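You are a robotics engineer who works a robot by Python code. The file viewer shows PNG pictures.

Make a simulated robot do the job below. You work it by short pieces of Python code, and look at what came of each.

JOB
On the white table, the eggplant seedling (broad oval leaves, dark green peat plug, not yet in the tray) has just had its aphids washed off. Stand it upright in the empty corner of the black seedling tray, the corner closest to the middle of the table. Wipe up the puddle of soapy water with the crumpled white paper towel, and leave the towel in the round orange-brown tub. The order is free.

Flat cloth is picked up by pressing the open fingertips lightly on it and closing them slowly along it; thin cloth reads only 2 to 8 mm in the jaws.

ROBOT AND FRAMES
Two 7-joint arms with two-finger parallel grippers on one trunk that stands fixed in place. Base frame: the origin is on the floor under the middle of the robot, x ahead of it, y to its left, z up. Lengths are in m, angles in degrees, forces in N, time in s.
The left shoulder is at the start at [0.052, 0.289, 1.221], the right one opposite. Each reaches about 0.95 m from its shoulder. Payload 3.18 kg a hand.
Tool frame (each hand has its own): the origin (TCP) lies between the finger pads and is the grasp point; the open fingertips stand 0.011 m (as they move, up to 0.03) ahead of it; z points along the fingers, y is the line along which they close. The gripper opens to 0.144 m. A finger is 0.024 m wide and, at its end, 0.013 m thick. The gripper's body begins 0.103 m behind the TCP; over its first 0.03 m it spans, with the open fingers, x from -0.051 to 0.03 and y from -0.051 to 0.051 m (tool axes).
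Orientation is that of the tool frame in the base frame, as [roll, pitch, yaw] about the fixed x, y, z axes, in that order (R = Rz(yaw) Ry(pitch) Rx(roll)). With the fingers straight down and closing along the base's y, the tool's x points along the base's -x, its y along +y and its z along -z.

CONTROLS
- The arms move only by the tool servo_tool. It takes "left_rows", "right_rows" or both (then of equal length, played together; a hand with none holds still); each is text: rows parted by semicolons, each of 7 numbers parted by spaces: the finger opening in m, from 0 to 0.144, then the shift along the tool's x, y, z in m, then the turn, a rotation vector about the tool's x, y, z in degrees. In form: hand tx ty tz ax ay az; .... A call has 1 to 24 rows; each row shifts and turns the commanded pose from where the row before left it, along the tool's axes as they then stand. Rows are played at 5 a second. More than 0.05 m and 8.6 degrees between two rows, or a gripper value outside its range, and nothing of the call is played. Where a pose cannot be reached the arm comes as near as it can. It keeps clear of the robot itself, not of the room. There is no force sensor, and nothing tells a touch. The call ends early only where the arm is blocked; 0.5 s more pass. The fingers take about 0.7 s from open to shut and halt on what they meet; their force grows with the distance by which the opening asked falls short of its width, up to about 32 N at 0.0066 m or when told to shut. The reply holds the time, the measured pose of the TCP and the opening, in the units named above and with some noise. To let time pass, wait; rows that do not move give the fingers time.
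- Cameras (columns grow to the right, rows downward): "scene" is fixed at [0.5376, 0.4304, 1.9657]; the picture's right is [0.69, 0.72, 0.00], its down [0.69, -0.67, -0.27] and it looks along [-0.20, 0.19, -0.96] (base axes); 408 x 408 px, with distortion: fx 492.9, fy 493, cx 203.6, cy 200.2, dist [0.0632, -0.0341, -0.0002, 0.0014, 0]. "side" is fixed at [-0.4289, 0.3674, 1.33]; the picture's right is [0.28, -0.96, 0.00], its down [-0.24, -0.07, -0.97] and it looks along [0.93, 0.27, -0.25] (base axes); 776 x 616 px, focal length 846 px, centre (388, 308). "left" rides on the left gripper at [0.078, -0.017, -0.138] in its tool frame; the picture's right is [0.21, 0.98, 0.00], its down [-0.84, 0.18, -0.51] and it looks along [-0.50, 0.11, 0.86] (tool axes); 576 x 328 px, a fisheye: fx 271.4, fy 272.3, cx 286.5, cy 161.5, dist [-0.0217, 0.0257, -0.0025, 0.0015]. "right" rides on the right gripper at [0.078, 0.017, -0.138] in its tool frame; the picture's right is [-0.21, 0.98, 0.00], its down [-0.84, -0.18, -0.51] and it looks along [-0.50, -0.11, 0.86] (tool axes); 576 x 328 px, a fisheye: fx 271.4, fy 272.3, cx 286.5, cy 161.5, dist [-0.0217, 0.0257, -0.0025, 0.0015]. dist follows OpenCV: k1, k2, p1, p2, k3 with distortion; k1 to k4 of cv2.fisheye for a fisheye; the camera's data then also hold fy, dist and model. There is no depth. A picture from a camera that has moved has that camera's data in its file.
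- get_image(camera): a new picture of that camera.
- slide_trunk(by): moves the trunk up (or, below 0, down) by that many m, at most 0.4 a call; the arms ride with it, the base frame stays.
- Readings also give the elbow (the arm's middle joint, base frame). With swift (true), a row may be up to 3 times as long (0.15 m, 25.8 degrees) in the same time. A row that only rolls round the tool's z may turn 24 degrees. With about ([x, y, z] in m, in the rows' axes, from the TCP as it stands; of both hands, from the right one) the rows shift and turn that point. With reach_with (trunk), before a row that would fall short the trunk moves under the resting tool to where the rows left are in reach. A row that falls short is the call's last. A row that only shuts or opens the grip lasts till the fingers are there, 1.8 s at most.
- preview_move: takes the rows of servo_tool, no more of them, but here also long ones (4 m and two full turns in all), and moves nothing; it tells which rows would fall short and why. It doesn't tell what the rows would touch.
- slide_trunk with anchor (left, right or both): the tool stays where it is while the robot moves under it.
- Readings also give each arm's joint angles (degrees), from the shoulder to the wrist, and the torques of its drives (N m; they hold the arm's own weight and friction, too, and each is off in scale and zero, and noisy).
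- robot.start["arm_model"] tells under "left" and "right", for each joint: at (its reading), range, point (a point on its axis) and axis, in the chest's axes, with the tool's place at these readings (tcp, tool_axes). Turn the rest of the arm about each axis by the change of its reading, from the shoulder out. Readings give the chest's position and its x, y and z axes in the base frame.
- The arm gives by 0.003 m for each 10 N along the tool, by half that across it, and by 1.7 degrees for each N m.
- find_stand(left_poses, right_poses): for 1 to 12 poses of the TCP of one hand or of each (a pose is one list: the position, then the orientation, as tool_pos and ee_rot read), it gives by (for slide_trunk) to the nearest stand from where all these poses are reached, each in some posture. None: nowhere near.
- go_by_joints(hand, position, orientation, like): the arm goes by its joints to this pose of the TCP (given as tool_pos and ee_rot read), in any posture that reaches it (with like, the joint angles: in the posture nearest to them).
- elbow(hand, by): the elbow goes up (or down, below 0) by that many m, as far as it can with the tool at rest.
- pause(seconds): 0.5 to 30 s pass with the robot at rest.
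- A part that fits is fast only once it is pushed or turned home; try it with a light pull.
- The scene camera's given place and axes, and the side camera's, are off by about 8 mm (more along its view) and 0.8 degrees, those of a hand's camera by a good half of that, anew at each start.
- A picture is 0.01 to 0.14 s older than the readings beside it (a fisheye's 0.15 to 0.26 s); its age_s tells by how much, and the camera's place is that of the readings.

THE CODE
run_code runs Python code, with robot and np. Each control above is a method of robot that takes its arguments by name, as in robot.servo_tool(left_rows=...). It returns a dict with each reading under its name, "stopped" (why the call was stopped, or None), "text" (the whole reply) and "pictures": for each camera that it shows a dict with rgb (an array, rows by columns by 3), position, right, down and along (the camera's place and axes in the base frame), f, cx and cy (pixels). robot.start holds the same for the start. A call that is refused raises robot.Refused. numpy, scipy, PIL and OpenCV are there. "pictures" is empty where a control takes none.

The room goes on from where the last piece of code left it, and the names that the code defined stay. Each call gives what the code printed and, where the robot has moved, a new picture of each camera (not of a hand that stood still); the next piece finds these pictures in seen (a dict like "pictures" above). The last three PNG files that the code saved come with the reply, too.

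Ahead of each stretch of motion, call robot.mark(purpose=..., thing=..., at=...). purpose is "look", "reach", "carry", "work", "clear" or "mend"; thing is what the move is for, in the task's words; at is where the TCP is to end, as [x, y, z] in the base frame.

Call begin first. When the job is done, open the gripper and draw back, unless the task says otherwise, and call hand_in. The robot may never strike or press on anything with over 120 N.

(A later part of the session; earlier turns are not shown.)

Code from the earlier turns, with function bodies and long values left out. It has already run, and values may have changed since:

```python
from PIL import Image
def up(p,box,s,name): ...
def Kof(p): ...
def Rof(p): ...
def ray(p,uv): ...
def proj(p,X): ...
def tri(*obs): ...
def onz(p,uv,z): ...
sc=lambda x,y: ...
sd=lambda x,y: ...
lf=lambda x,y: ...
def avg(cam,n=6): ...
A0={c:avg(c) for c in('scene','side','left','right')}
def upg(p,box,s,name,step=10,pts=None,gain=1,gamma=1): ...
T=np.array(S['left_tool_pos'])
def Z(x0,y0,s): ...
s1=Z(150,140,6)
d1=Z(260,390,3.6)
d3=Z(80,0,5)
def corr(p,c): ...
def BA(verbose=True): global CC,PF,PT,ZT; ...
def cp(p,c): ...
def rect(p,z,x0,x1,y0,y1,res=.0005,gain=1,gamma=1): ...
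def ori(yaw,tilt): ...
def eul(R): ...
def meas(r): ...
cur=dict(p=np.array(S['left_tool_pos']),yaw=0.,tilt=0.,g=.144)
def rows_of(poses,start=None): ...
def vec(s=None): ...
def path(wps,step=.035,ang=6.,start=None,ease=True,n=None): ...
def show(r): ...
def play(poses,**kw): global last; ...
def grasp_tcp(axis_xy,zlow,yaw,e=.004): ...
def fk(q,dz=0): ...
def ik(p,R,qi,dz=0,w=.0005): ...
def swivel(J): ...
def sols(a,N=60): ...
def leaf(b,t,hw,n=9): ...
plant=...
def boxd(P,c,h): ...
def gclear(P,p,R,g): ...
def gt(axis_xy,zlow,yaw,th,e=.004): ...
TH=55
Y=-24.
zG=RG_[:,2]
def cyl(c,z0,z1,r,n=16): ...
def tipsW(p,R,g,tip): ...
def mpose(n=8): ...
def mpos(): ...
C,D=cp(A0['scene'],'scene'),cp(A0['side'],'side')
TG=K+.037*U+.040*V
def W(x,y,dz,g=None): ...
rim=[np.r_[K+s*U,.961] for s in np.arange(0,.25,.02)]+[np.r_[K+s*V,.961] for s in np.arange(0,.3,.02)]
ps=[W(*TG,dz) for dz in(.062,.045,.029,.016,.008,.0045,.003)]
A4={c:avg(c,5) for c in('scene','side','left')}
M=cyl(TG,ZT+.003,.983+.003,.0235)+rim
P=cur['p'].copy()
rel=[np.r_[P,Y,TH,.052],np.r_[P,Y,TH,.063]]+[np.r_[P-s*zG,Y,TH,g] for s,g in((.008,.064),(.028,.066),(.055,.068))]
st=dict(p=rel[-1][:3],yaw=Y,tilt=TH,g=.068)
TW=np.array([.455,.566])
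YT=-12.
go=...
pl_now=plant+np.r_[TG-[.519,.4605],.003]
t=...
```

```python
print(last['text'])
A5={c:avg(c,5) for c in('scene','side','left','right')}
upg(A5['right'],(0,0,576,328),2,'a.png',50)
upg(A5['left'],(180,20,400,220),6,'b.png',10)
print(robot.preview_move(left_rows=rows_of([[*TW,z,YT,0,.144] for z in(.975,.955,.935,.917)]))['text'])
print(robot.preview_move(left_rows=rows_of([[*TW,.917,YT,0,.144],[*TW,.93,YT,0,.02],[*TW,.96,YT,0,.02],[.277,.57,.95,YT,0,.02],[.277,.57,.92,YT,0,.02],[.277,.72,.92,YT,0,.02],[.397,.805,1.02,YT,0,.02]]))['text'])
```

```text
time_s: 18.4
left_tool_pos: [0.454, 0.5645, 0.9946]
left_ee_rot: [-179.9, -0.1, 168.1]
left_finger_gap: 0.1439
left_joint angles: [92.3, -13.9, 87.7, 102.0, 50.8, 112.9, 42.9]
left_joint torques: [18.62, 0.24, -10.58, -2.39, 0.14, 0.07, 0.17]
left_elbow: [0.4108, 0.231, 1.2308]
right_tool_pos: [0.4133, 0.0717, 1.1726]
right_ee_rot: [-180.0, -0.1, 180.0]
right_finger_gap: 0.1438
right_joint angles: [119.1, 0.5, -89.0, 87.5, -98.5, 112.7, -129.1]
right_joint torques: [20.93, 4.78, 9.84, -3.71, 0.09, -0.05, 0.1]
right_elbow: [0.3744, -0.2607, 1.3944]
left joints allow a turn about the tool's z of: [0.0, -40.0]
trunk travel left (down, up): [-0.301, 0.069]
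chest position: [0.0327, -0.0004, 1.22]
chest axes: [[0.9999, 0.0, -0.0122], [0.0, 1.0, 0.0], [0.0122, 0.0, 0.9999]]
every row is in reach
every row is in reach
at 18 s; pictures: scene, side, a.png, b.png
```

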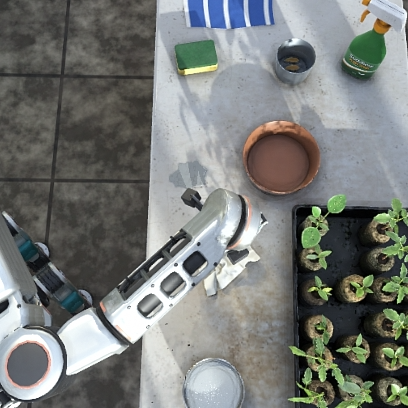

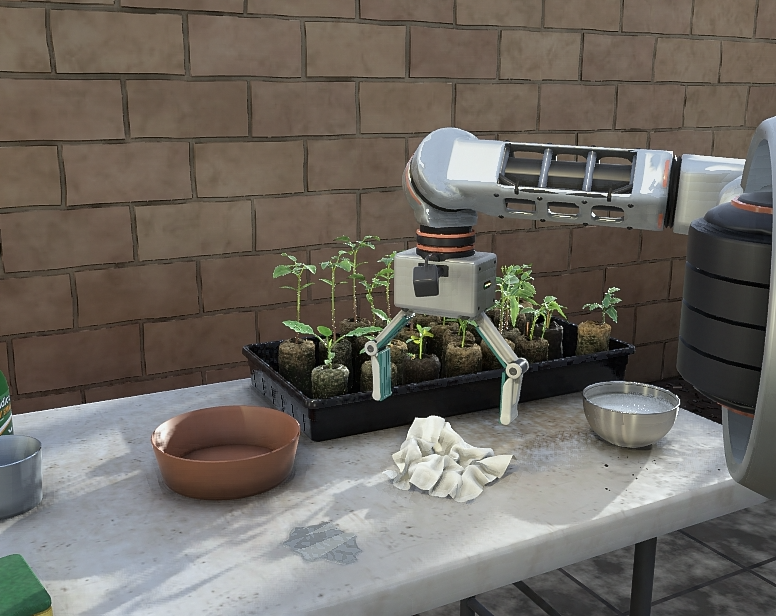

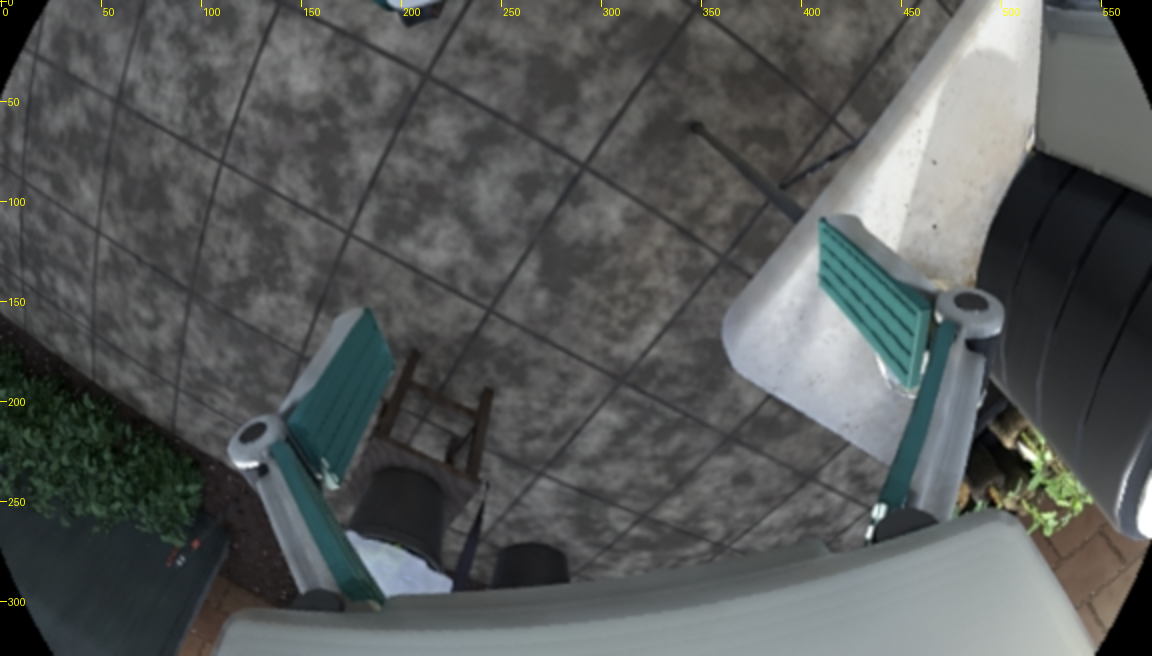

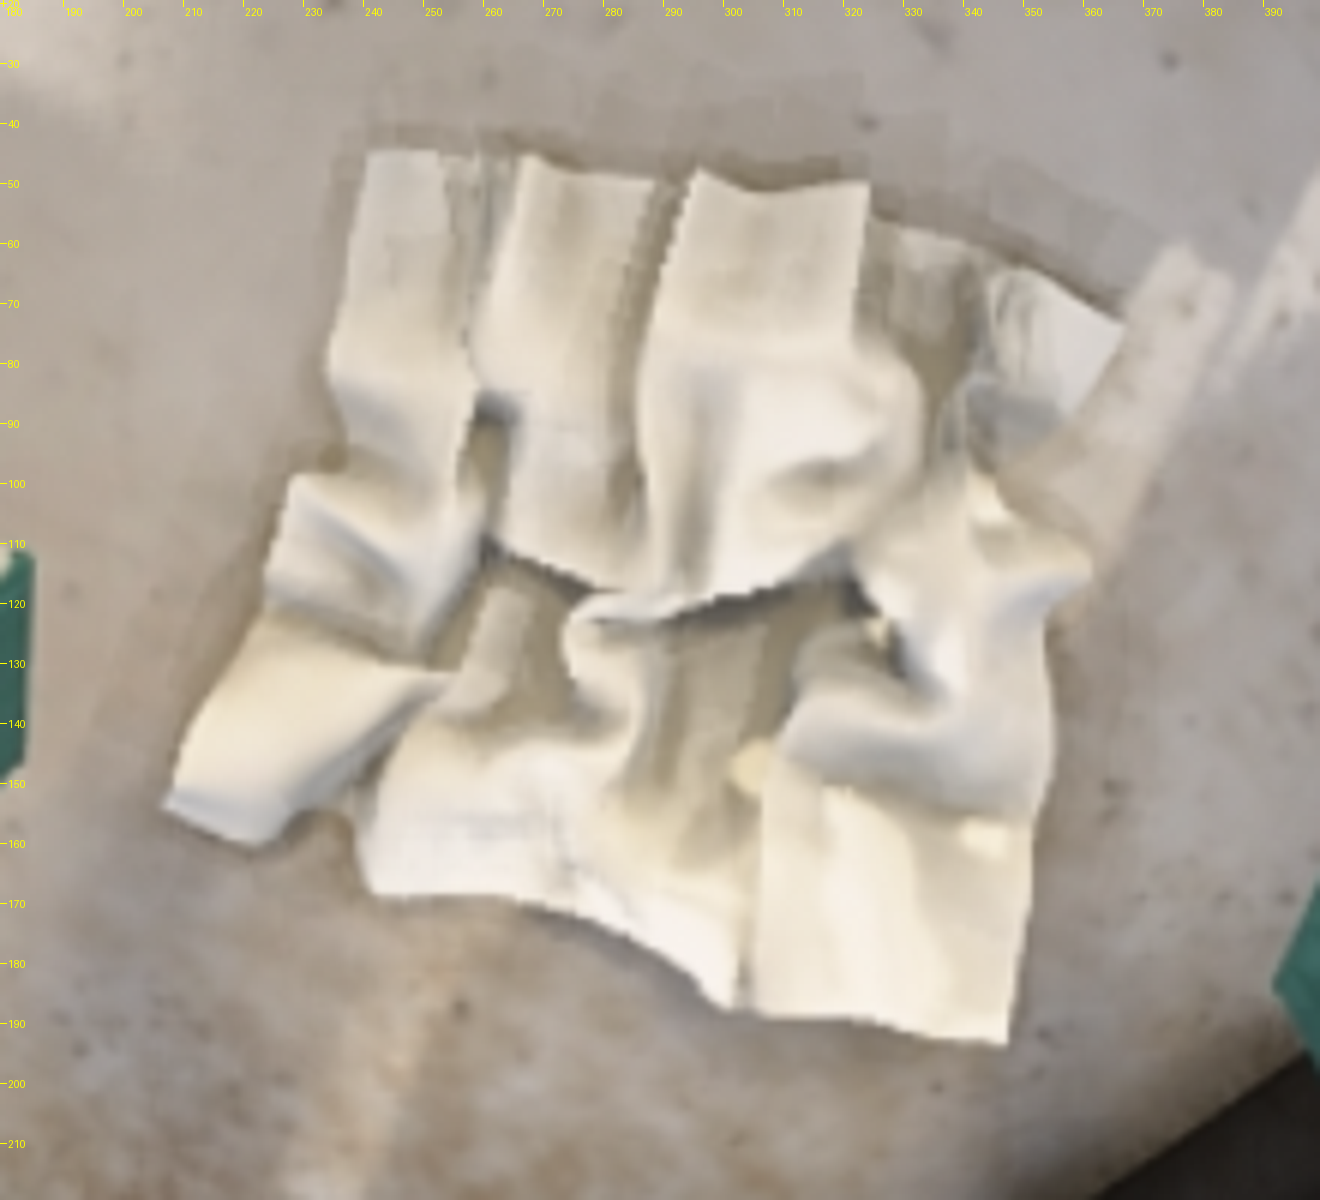

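```python
l5=Z(180,20,6);L5=cp(A5['left'],'left')
for nm,a,b,c_ in[('near right',(368,152),(227,655),(708,400)),('near left',(1123,325),(482,497),(440,297)),('far left',(1007,1043),(662,711),(558,99)),('far right',(163,803),(345,935),(912,234)),('left spike',(1090,572),(541,565),(477,238)),('right spike',(292,477),(295,775),None),('ridge',(590,605),(415,725),None),('pleat',(868,183),(372,530),(540,330)),('bump',(820,465),(425,608),None),('bump2',(945,670),(505,660),None),('rb',(450,675),(390,790),None),('lb',(870,585),(478,598),None),('r2',(440,590),(360,735),None)]:
    o=[(L5,l5(*a)),(C,s1(*b))]+([(D,d1(*c_))] if c_ else []);print(nm,tri(*o))
print('speck',tri((L5,l5(1170,60)),(C,s1(367,353))), tri((L5,l5(868,122)),(C,s1(291,492))))
im=Image.new('RGB',(1500,750))
im.paste(rect(L5,.925,.37,.55,.47,.66,res=.00025),(0,0));im.paste(rect(C,.925,.37,.55,.47,.66,res=.00025),(750,0));im.save('a.png')
```

```text
near right (array([0.3965, 0.5276, 0.9087]), [0.0066, 0.0031, 0.0096])
near left (array([0.4203, 0.6278, 0.916 ]), [0.0027, 0.0025, 0.0003])
far left (array([0.5203, 0.6154, 0.9452]), [0.0024, 0.0008, 0.0016])
far right (array([0.4953, 0.4877, 0.9227]), [0.0034, 0.0036, 0.0046])
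left spike (array([0.454 , 0.6249, 0.9221]), [0.0029, 0.002, 0.0009])
right spike (array([0.4446, 0.5105, 0.9159]), [0.0015, 0.0015])
ridge (array([0.4623, 0.5528, 0.9205]), [0.0014, 0.0014])
pleat (array([0.4018, 0.5904, 0.9192]), [0.0024, 0.0022, 0.0002])
bump (array([0.4367, 0.5827, 0.9349]), [0.0013, 0.0013])
bump2 (array([0.4685, 0.597 , 0.9267]), [0.0044, 0.0044])
rb (array([0.4728, 0.5315, 0.9203]), [0.0004, 0.0004])
lb (array([0.4483, 0.5923, 0.9479]), [0.0054, 0.0054])
r2 (array([0.4528, 0.5343, 0.9395]), [0.0015, 0.0015])
speck (array([0.3746, 0.6099, 1.0074]), [0.0111, 0.0111]) (array([0.3861, 0.572 , 1.0091]), [0.0039, 0.0039])
at 18 s; pictures: a.png
```

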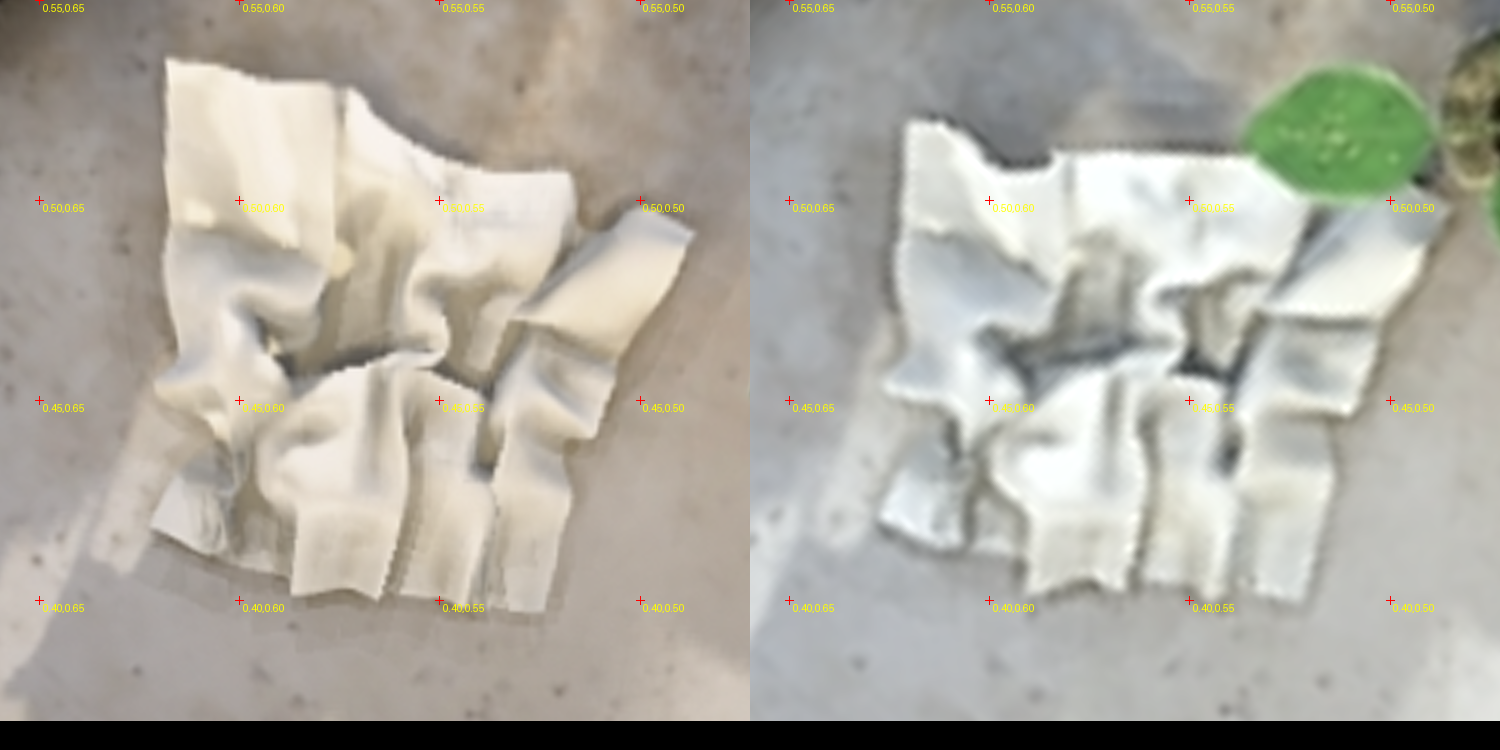

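```python
def tipx(g): return .011+np.sqrt(.076**2-(g/2+.011-.038)**2)-np.sqrt(.076**2-.045**2)
cur['p']=cur['p']+[-.0003,-.001,-.0003]
TW=np.array([.457,.564])
ps=[[.4555,.5648,.988,YT,0,.115],[.4562,.5644,.975,YT,0,.085],[*TW,.960,YT,0,.064],[*TW,.949,YT,0,.064],[*TW,.918+tipx(.064),YT,0,.064]]
print(robot.preview_move(left_rows=rows_of(ps))['text'])
robot.mark(purpose='reach',thing='paper towel',at=[float(TW[0]),float(TW[1]),.931])
play(ps)
A6={c:avg(c,4) for c in('side','left')}
upg(A6['left'],(150,20,450,260),4.5,'a.png',10)
upg(A6['side'],(360,380,540,520),7,'b.png',10)
```

```text
every row is in reach
{'stopped': None, 'time_s': 19.8, 'left_tool_pos': [0.4571, 0.5633, 0.9441], 'left_ee_rot': [-179.8, 0.0, 168.1], 'left_finger_gap': 0.0644, 'left_joint angles': [88.4, -14.0, 91.7, 101.6, 58.3, 107.4, 46.2], 'left_joint torques': [19.15, -0.49, -10.15, -0.92, 0.11, -0.02, 0.18], 'left_elbow': [0.4134, 0.2298, 1.2057], 'chest position': [0.0319, 0.0007, 1.2212]}
err mm [ 0.1 -0.7  0.5] deg [-0.2   0.04  0.1 ]
at 20 s; pictures: scene, left, side, a.png, b.png
```

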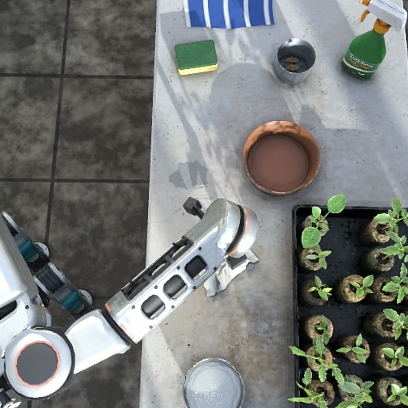

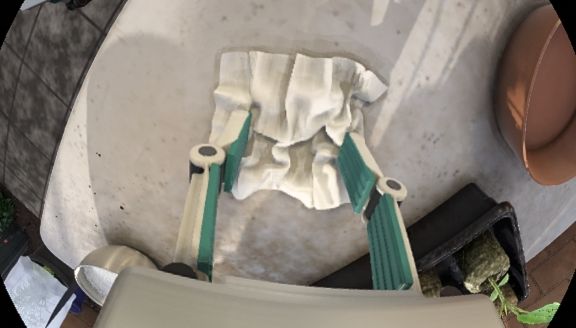

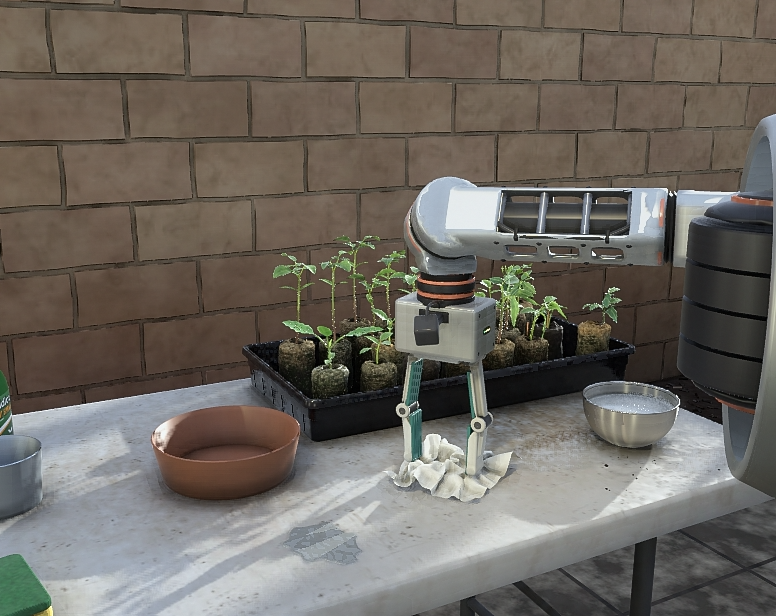

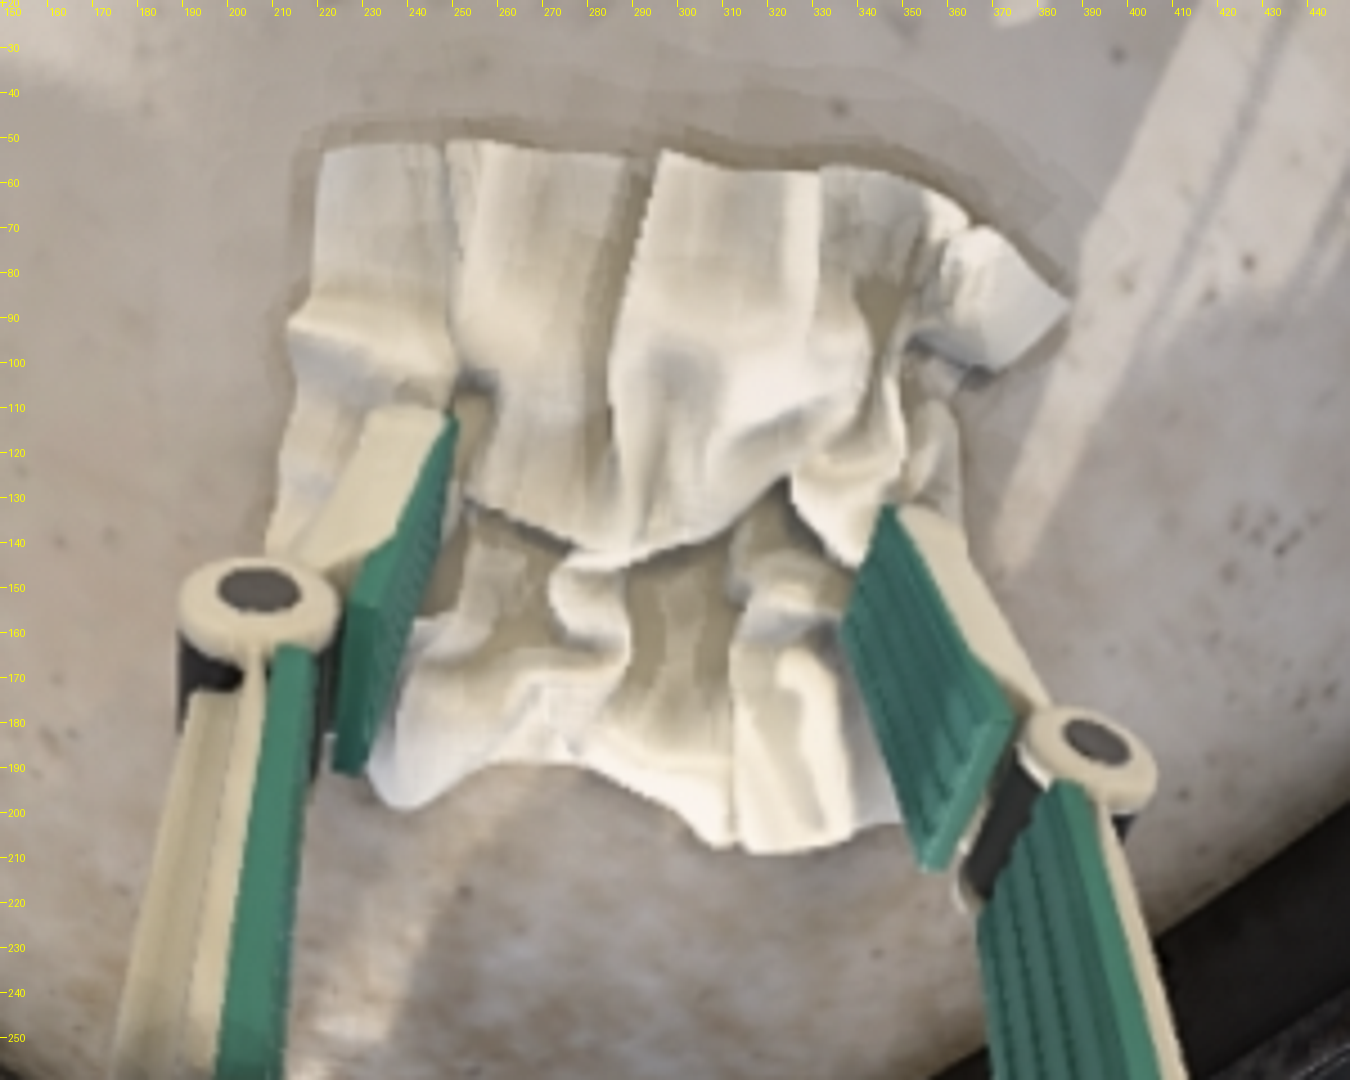

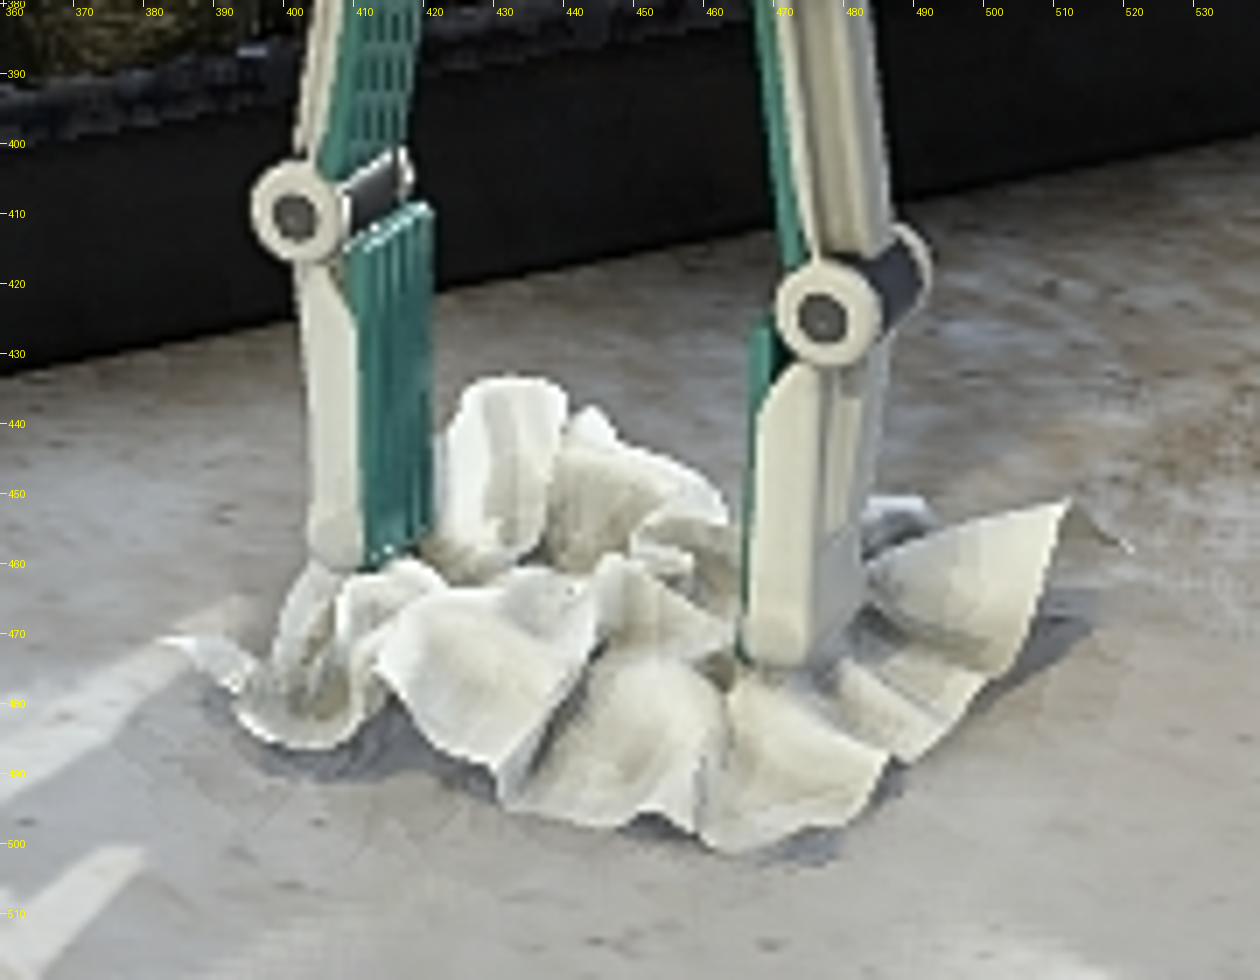

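```python
zt=ZT+.003
ps=[[*TW,.912+tipx(.064),YT,0,.064],[*TW,zt+tipx(.064),YT,0,.064],[*TW,zt+tipx(.064),YT,0,.064]]+[[*TW,zt+max(tipx(g),.023),YT,0,g] for g in(.056,.048,.04,.032,.024,.016,.008,0.,0.)]
print(robot.preview_move(left_rows=rows_of(ps))['text'])
robot.mark(purpose='reach',thing='paper towel',at=[float(v) for v in ps[-1][:3]])
play(ps)
A7={c:avg(c,4) for c in('side','left')}
upg(A7['left'],(150,20,450,260),4.5,'a.png',10)
upg(A7['side'],(360,380,540,520),7,'b.png',10,proj(cp(A7['side'],'side'),tipsW(cur['p'],ori(YT,0),.01,.023)))
```

```text
every row is in reach
{'stopped': None, 'time_s': 52.0, 'left_tool_pos': [0.4565, 0.5638, 0.9305], 'left_ee_rot': [-179.9, 0.0, 168.2], 'left_finger_gap': 0.0025, 'left_joint angles': [88.0, -14.0, 93.5, 101.6, 60.4, 104.6, 47.5], 'left_joint torques': [18.54, -0.56, -10.34, -1.22, 0.05, 0.02, 0.11], 'left_elbow': [0.4132, 0.2287, 1.2031], 'chest position': [0.0327, -0.0006, 1.2222]}
err mm [-0.5 -0.2  0.6] deg [-0.1   0.02  0.2 ]
at 52 s; pictures: scene, left, side, a.png, b.png
```

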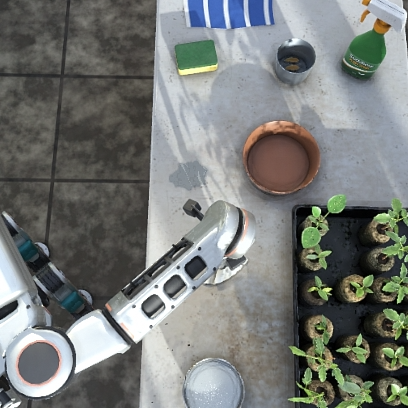

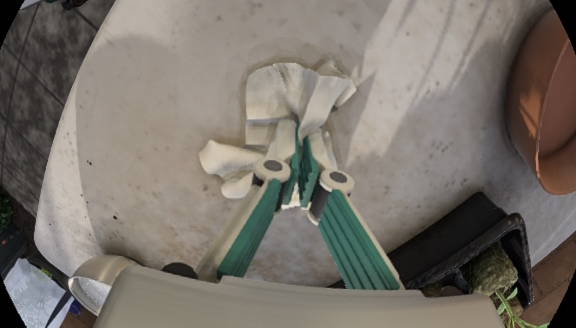

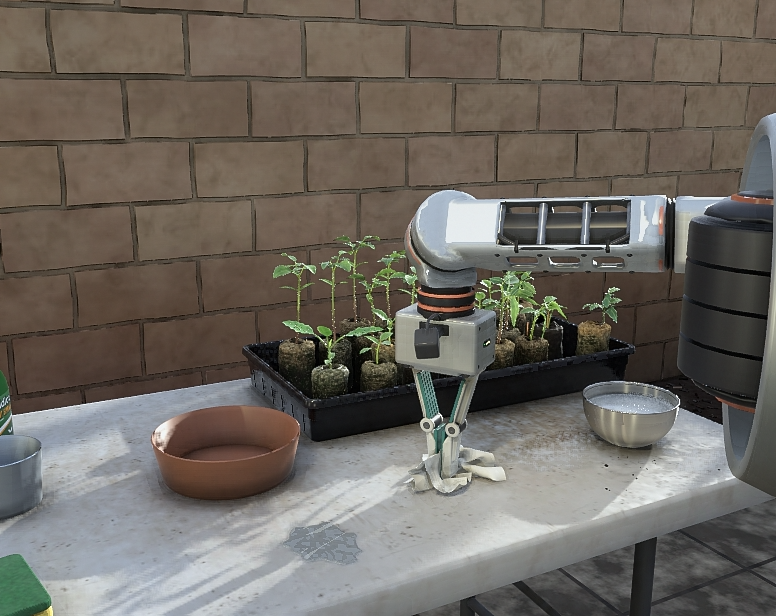

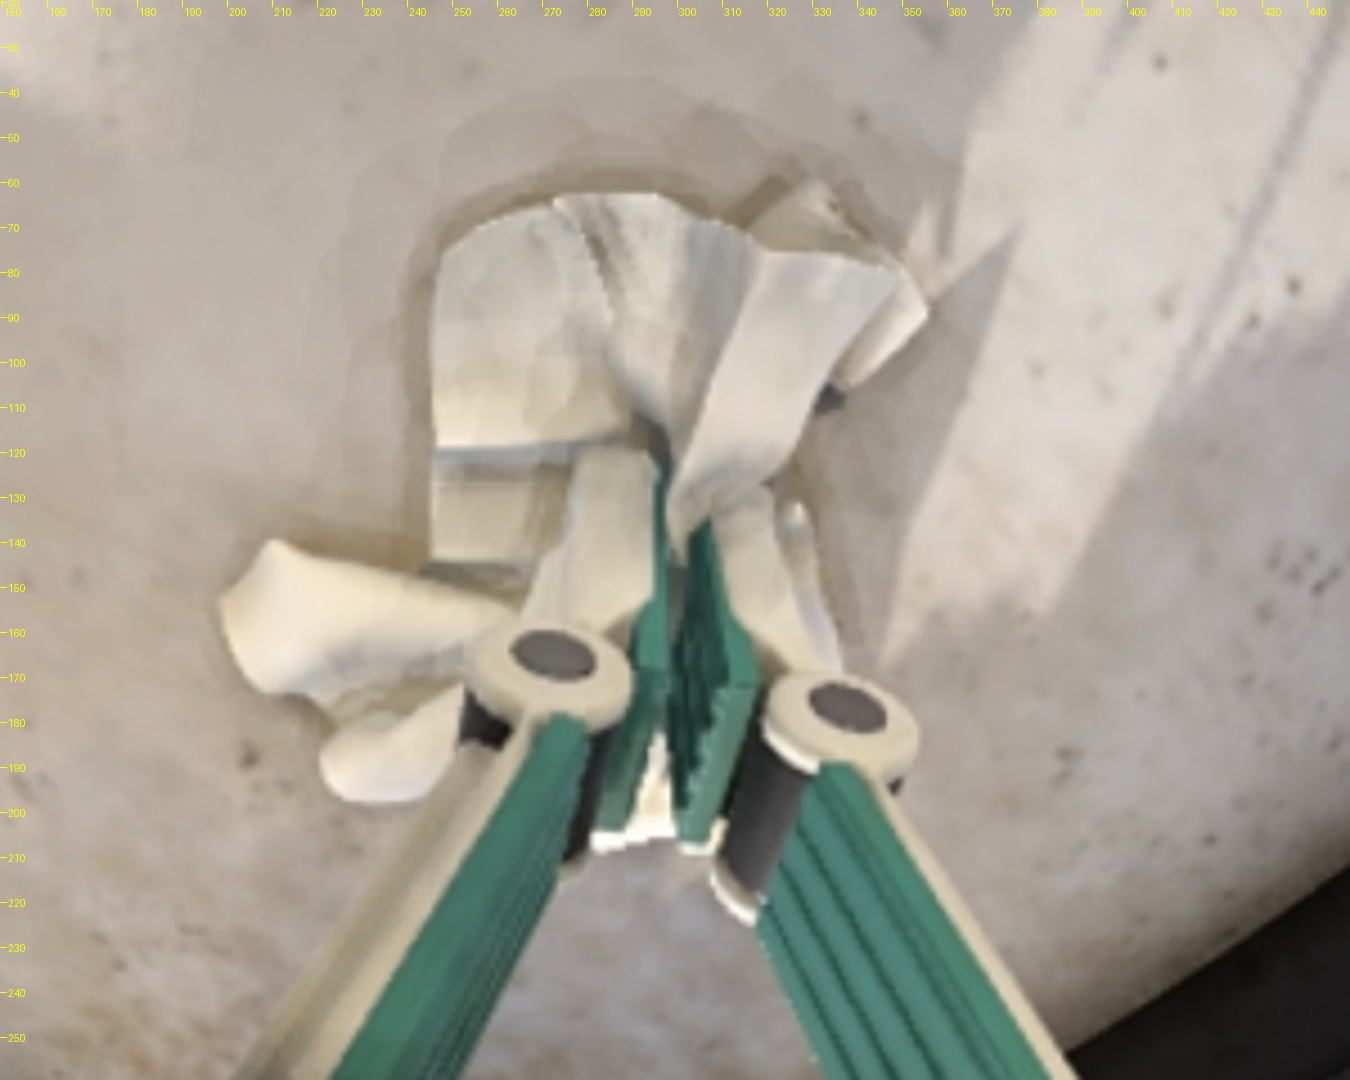

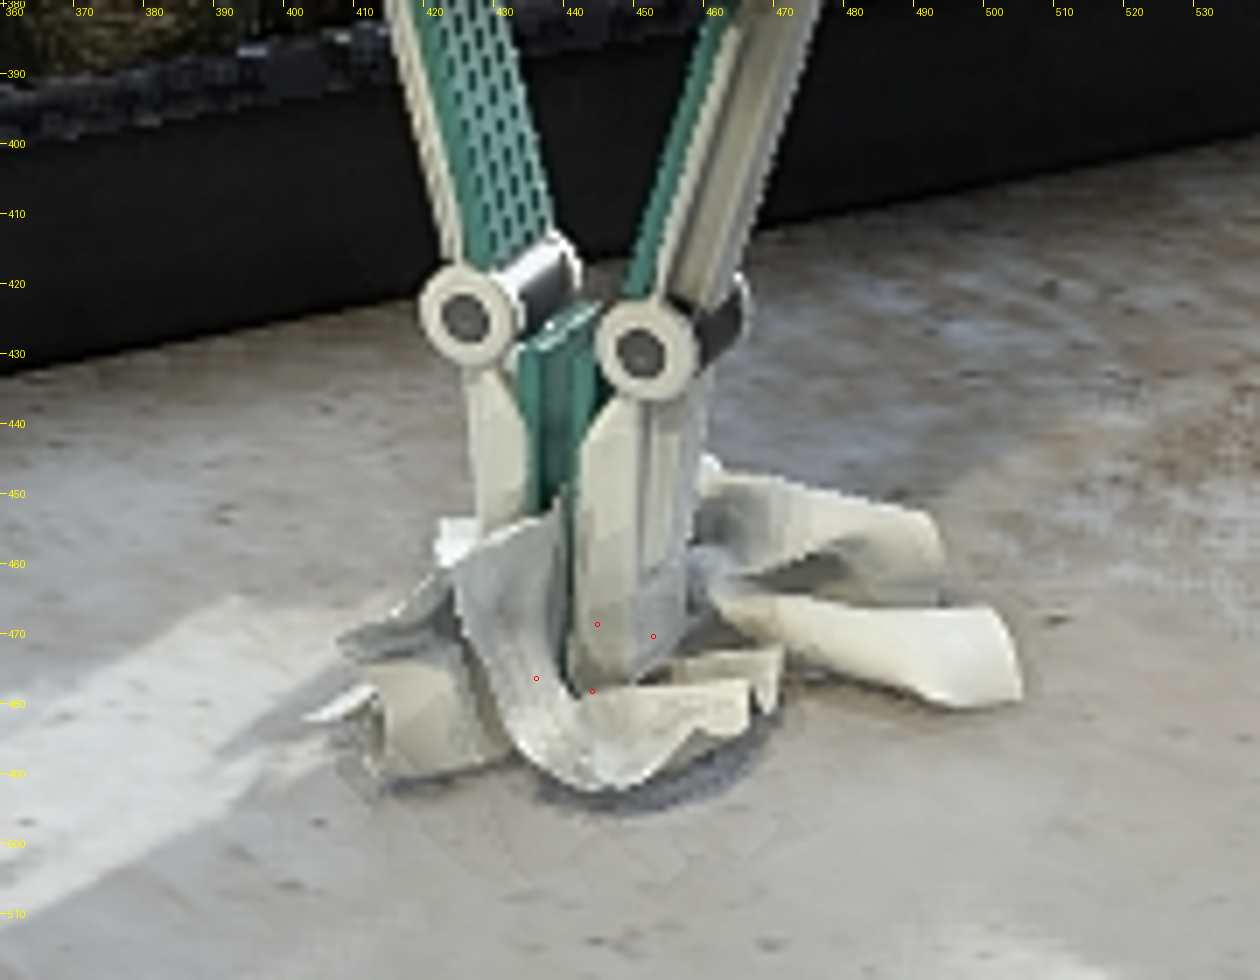

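```python
D=cp(A0['side'],'side')
def hub(uv,p,R):
    o,d=ray(D,uv);n=R[:,0];t=(p+R[:,0]*.015-o)@n/(d@n);return ((o+t*d-p)@R).round(4)
d7=Z(360,380,7)
print([hub(d3(*q),T+[-.001,0,-.0005],ori(0,0)) for q in[(135,642),(1138,659)]])
print([hub(d7(*q),np.array([.457,.5635,.9438]),ori(YT,0)) for q in[(294,215),(823,318)]])
print([hub(d7(*q),np.array([.457,.5635,.9303]),ori(YT,0)) for q in[(466,318),(641,353)]])
out=np.array([onz(C,s1(*q),ZT)[:2] for q in[(114,235),(122,212),(170,175),(172,145),(230,135),(285,125),(345,180),(335,275),(240,308),(152,282)]])
PC=(out.max(0)+out.min(0))/2
E=np.array([-.695,.719]);N=np.array([.719,.695])
print(PC,((out-PC)@E).round(3),((out-PC)@N).round(3))
edge=[onz(C,(u,v),ZT)[:2] for u,v in[(152.5,120),(147.5,250),(143,350)]];print([(e-PC)@N for e in edge])
```

```text
[array([ 0.015 ,  0.0832, -0.0507]), array([ 0.015 , -0.0865, -0.0506])]
[array([ 0.015 ,  0.0489, -0.036 ]), array([ 0.015 , -0.0436, -0.0365])]
[array([ 0.015 ,  0.0177, -0.0378]), array([ 0.015, -0.013, -0.038])]
[0.28005 0.6418 ] [-0.007  0.002  0.018  0.03   0.034  0.039  0.018 -0.02  -0.034 -0.025] [-0.047 -0.045 -0.027 -0.027 -0.005  0.016  0.039  0.037  0.001 -0.032]
[np.float64(-0.09177905), np.float64(-0.08405704999999997), np.float64(-0.07984604999999995)]
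at 52 s; pictures: none, as the robot has not moved
```

```python
YW=42.;ZW=.929
def WP(e,n,z=None,yaw=None): return np.r_[PC+e*E+n*N,ZW if z is None else z,YW if yaw is None else yaw,0,0.]
st0=WP(-.062,-.028)
ps=path([[.452,.566,.957,YT+3,0,0],[.39,.574,.978,12,0,0],[st0[0]+.012,st0[1]-.002,.958,38,0,0],WP(-.062,-.028,.937),st0],step=.025,ang=7)
print(ps.round(3))
t=robot.preview_move(left_rows=rows_of(list(ps)+[WP(.065,-.028),WP(.065,0),WP(-.06,0),WP(-.06,.026),WP(.065,.026),[.399,.806,1.02,YW,0,0]]))['text'];print(t)
if 'every row' in t:
    robot.mark(purpose='carry',thing='paper towel',at=[float(v) for v in st0[:3]])
    play(ps)
```

```text
[[  0.456   0.565   0.941 -11.272   0.      0.   ]
 [  0.449   0.567   0.96   -7.705   0.      0.   ]
 [  0.432   0.57    0.97   -1.635   0.      0.   ]
 [  0.413   0.572   0.975   4.435   0.      0.   ]
 [  0.394   0.574   0.978  10.505   0.      0.   ]
 [  0.377   0.574   0.977  16.575   0.      0.   ]
 [  0.359   0.575   0.975  22.646   0.      0.   ]
 [  0.342   0.575   0.97   28.716   0.      0.   ]
 [  0.324   0.575   0.963  34.786   0.      0.   ]
 [  0.308   0.577   0.951  40.294   0.      0.   ]
 [  0.303   0.578   0.937  42.      0.      0.   ]
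 [  0.303   0.578   0.929  42.      0.      0.   ]]
every row is in reach
{'stopped': None, 'time_s': 55.0, 'left_tool_pos': [0.3044, 0.5774, 0.9313], 'left_ee_rot': [-179.8, 0.2, -137.9], 'left_finger_gap': 0.0025, 'left_joint angles': [83.3, -9.5, 91.4, 124.0, 60.9, 112.4, 70.8], 'left_joint torques': [14.18, 0.01, -8.33, -0.36, 0.12, -0.02, 0.11], 'left_elbow': [0.4113, 0.2584, 1.1714], 'chest position': [0.0332, -0.0012, 1.2219]}
err mm [ 1.4 -0.4  2.3] deg [-0.01 -0.28  0.1 ]
at 55 s; pictures: scene, left, side
```

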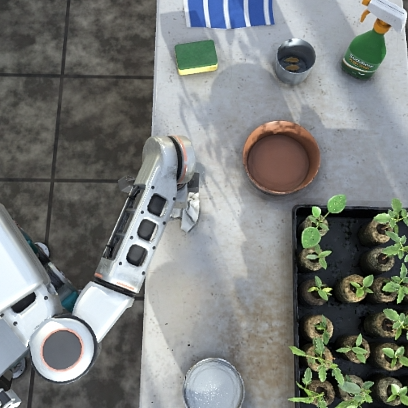

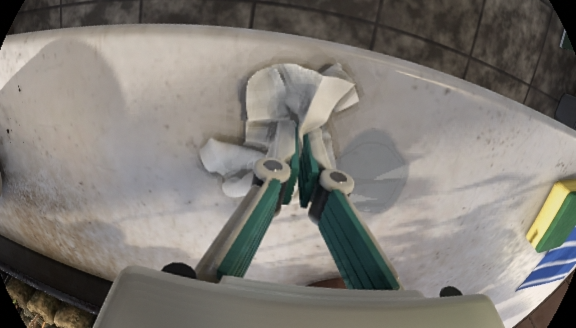

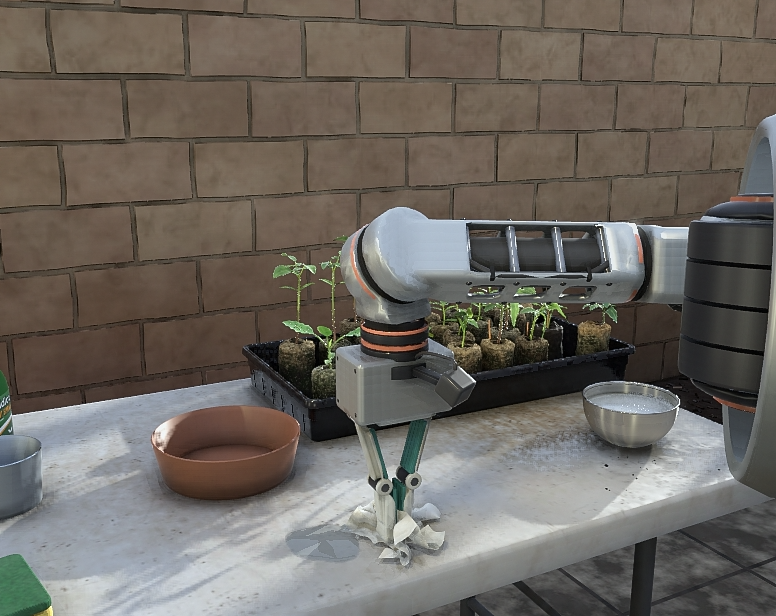

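```python
oW=[np.r_[o,ZT] for o in out]
upg(seen['left'],(180,20,450,250),5,'a.png',10,proj(cp(seen['left'],'left'),oW))
upg(seen['side'],(270,470,470,590),7,'b.png',10,proj(D,oW))
```

```text
at 55 s; pictures: a.png, b.png
```

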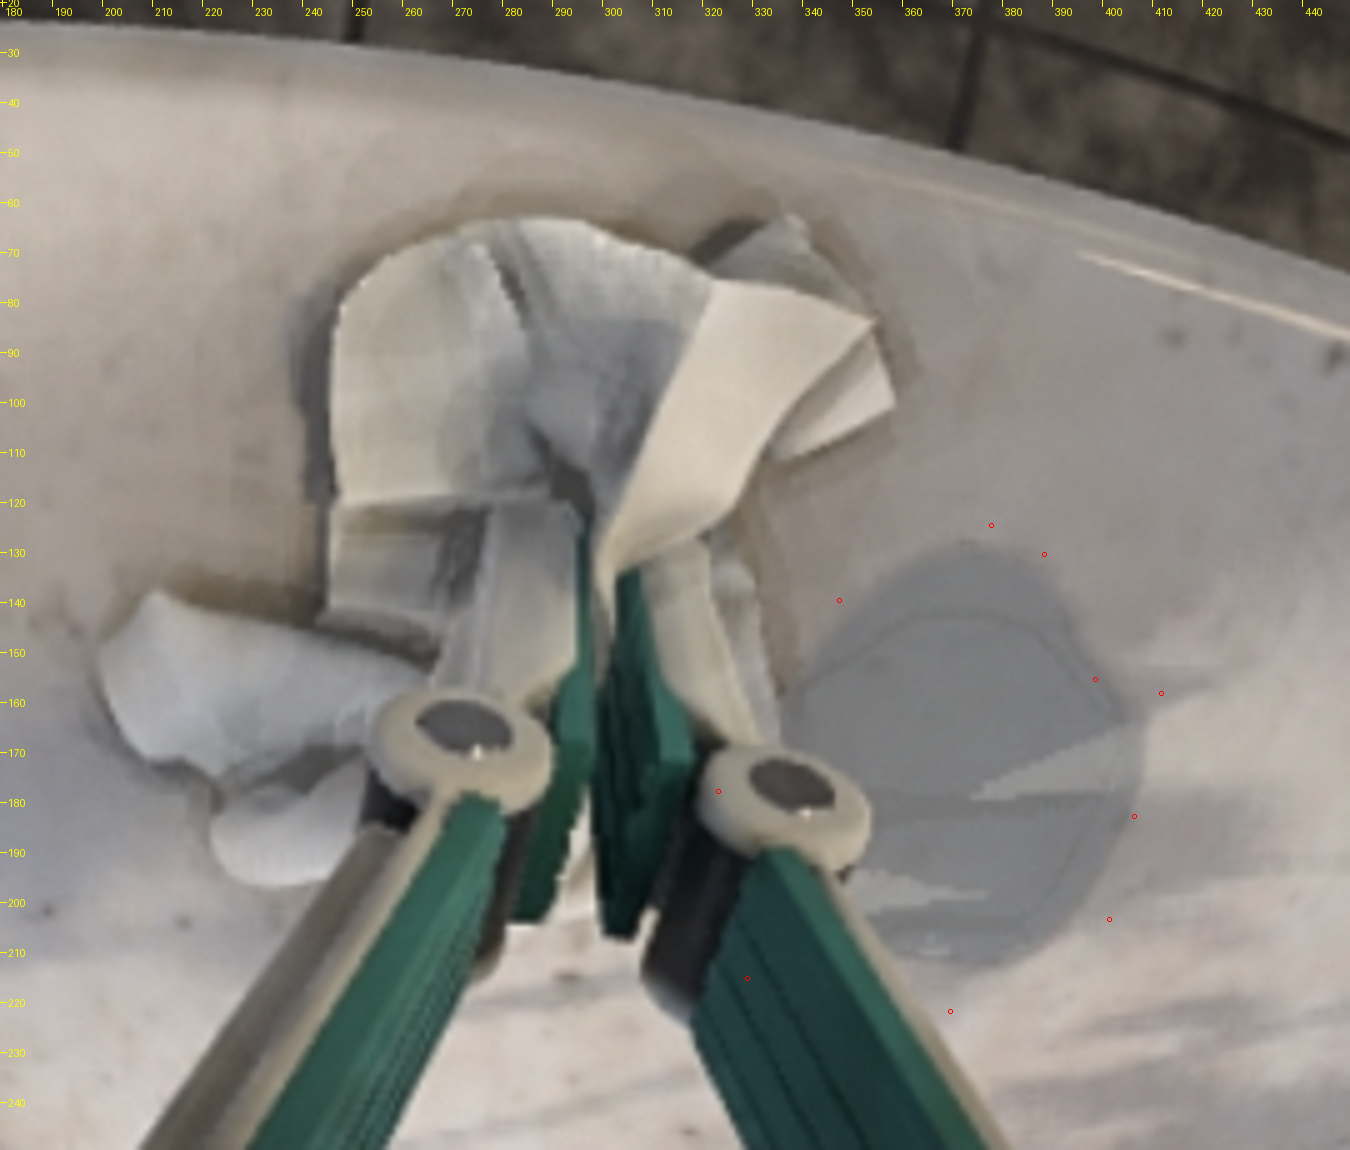

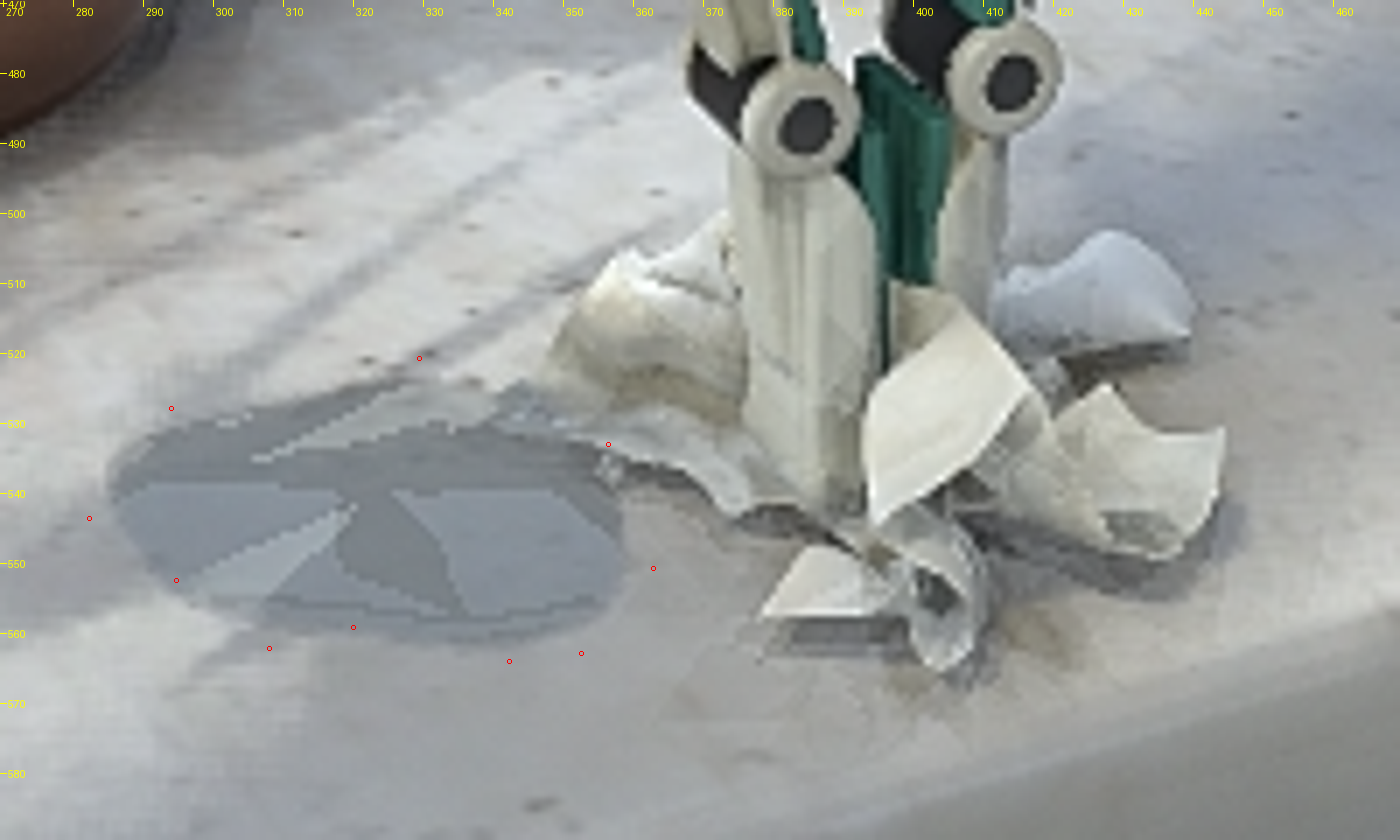

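```python
ps=path([WP(-.02,-.025),WP(.035,-.025),WP(.056,-.012)],step=.014)
print(len(ps))
robot.mark(purpose='work',thing='puddle of soapy water',at=[float(v) for v in ps[-1][:3]])
play(ps)
upg(seen['left'],(130,20,400,250),5,'a.png',10,proj(cp(seen['left'],'left'),oW))
upg(seen['side'],(210,470,410,600),7,'b.png',10,proj(D,oW))
```

```text
11
{'stopped': None, 'time_s': 57.6, 'left_tool_pos': [0.2337, 0.6733, 0.9299], 'left_ee_rot': [-179.8, -0.1, -138.0], 'left_finger_gap': 0.0025, 'left_joint angles': [84.0, 10.0, 93.1, 115.4, 60.6, 111.2, 60.2], 'left_joint torques': [12.16, 1.9, -10.09, -1.1, 0.36, 0.0, 0.14], 'left_elbow': [0.4043, 0.3849, 1.1799], 'chest position': [0.0333, -0.0011, 1.2218]}
err mm [ 1.2 -0.4  0.9] deg [-0.22 -0.06  0.  ]
at 58 s; pictures: scene, left, side, a.png, b.png
```

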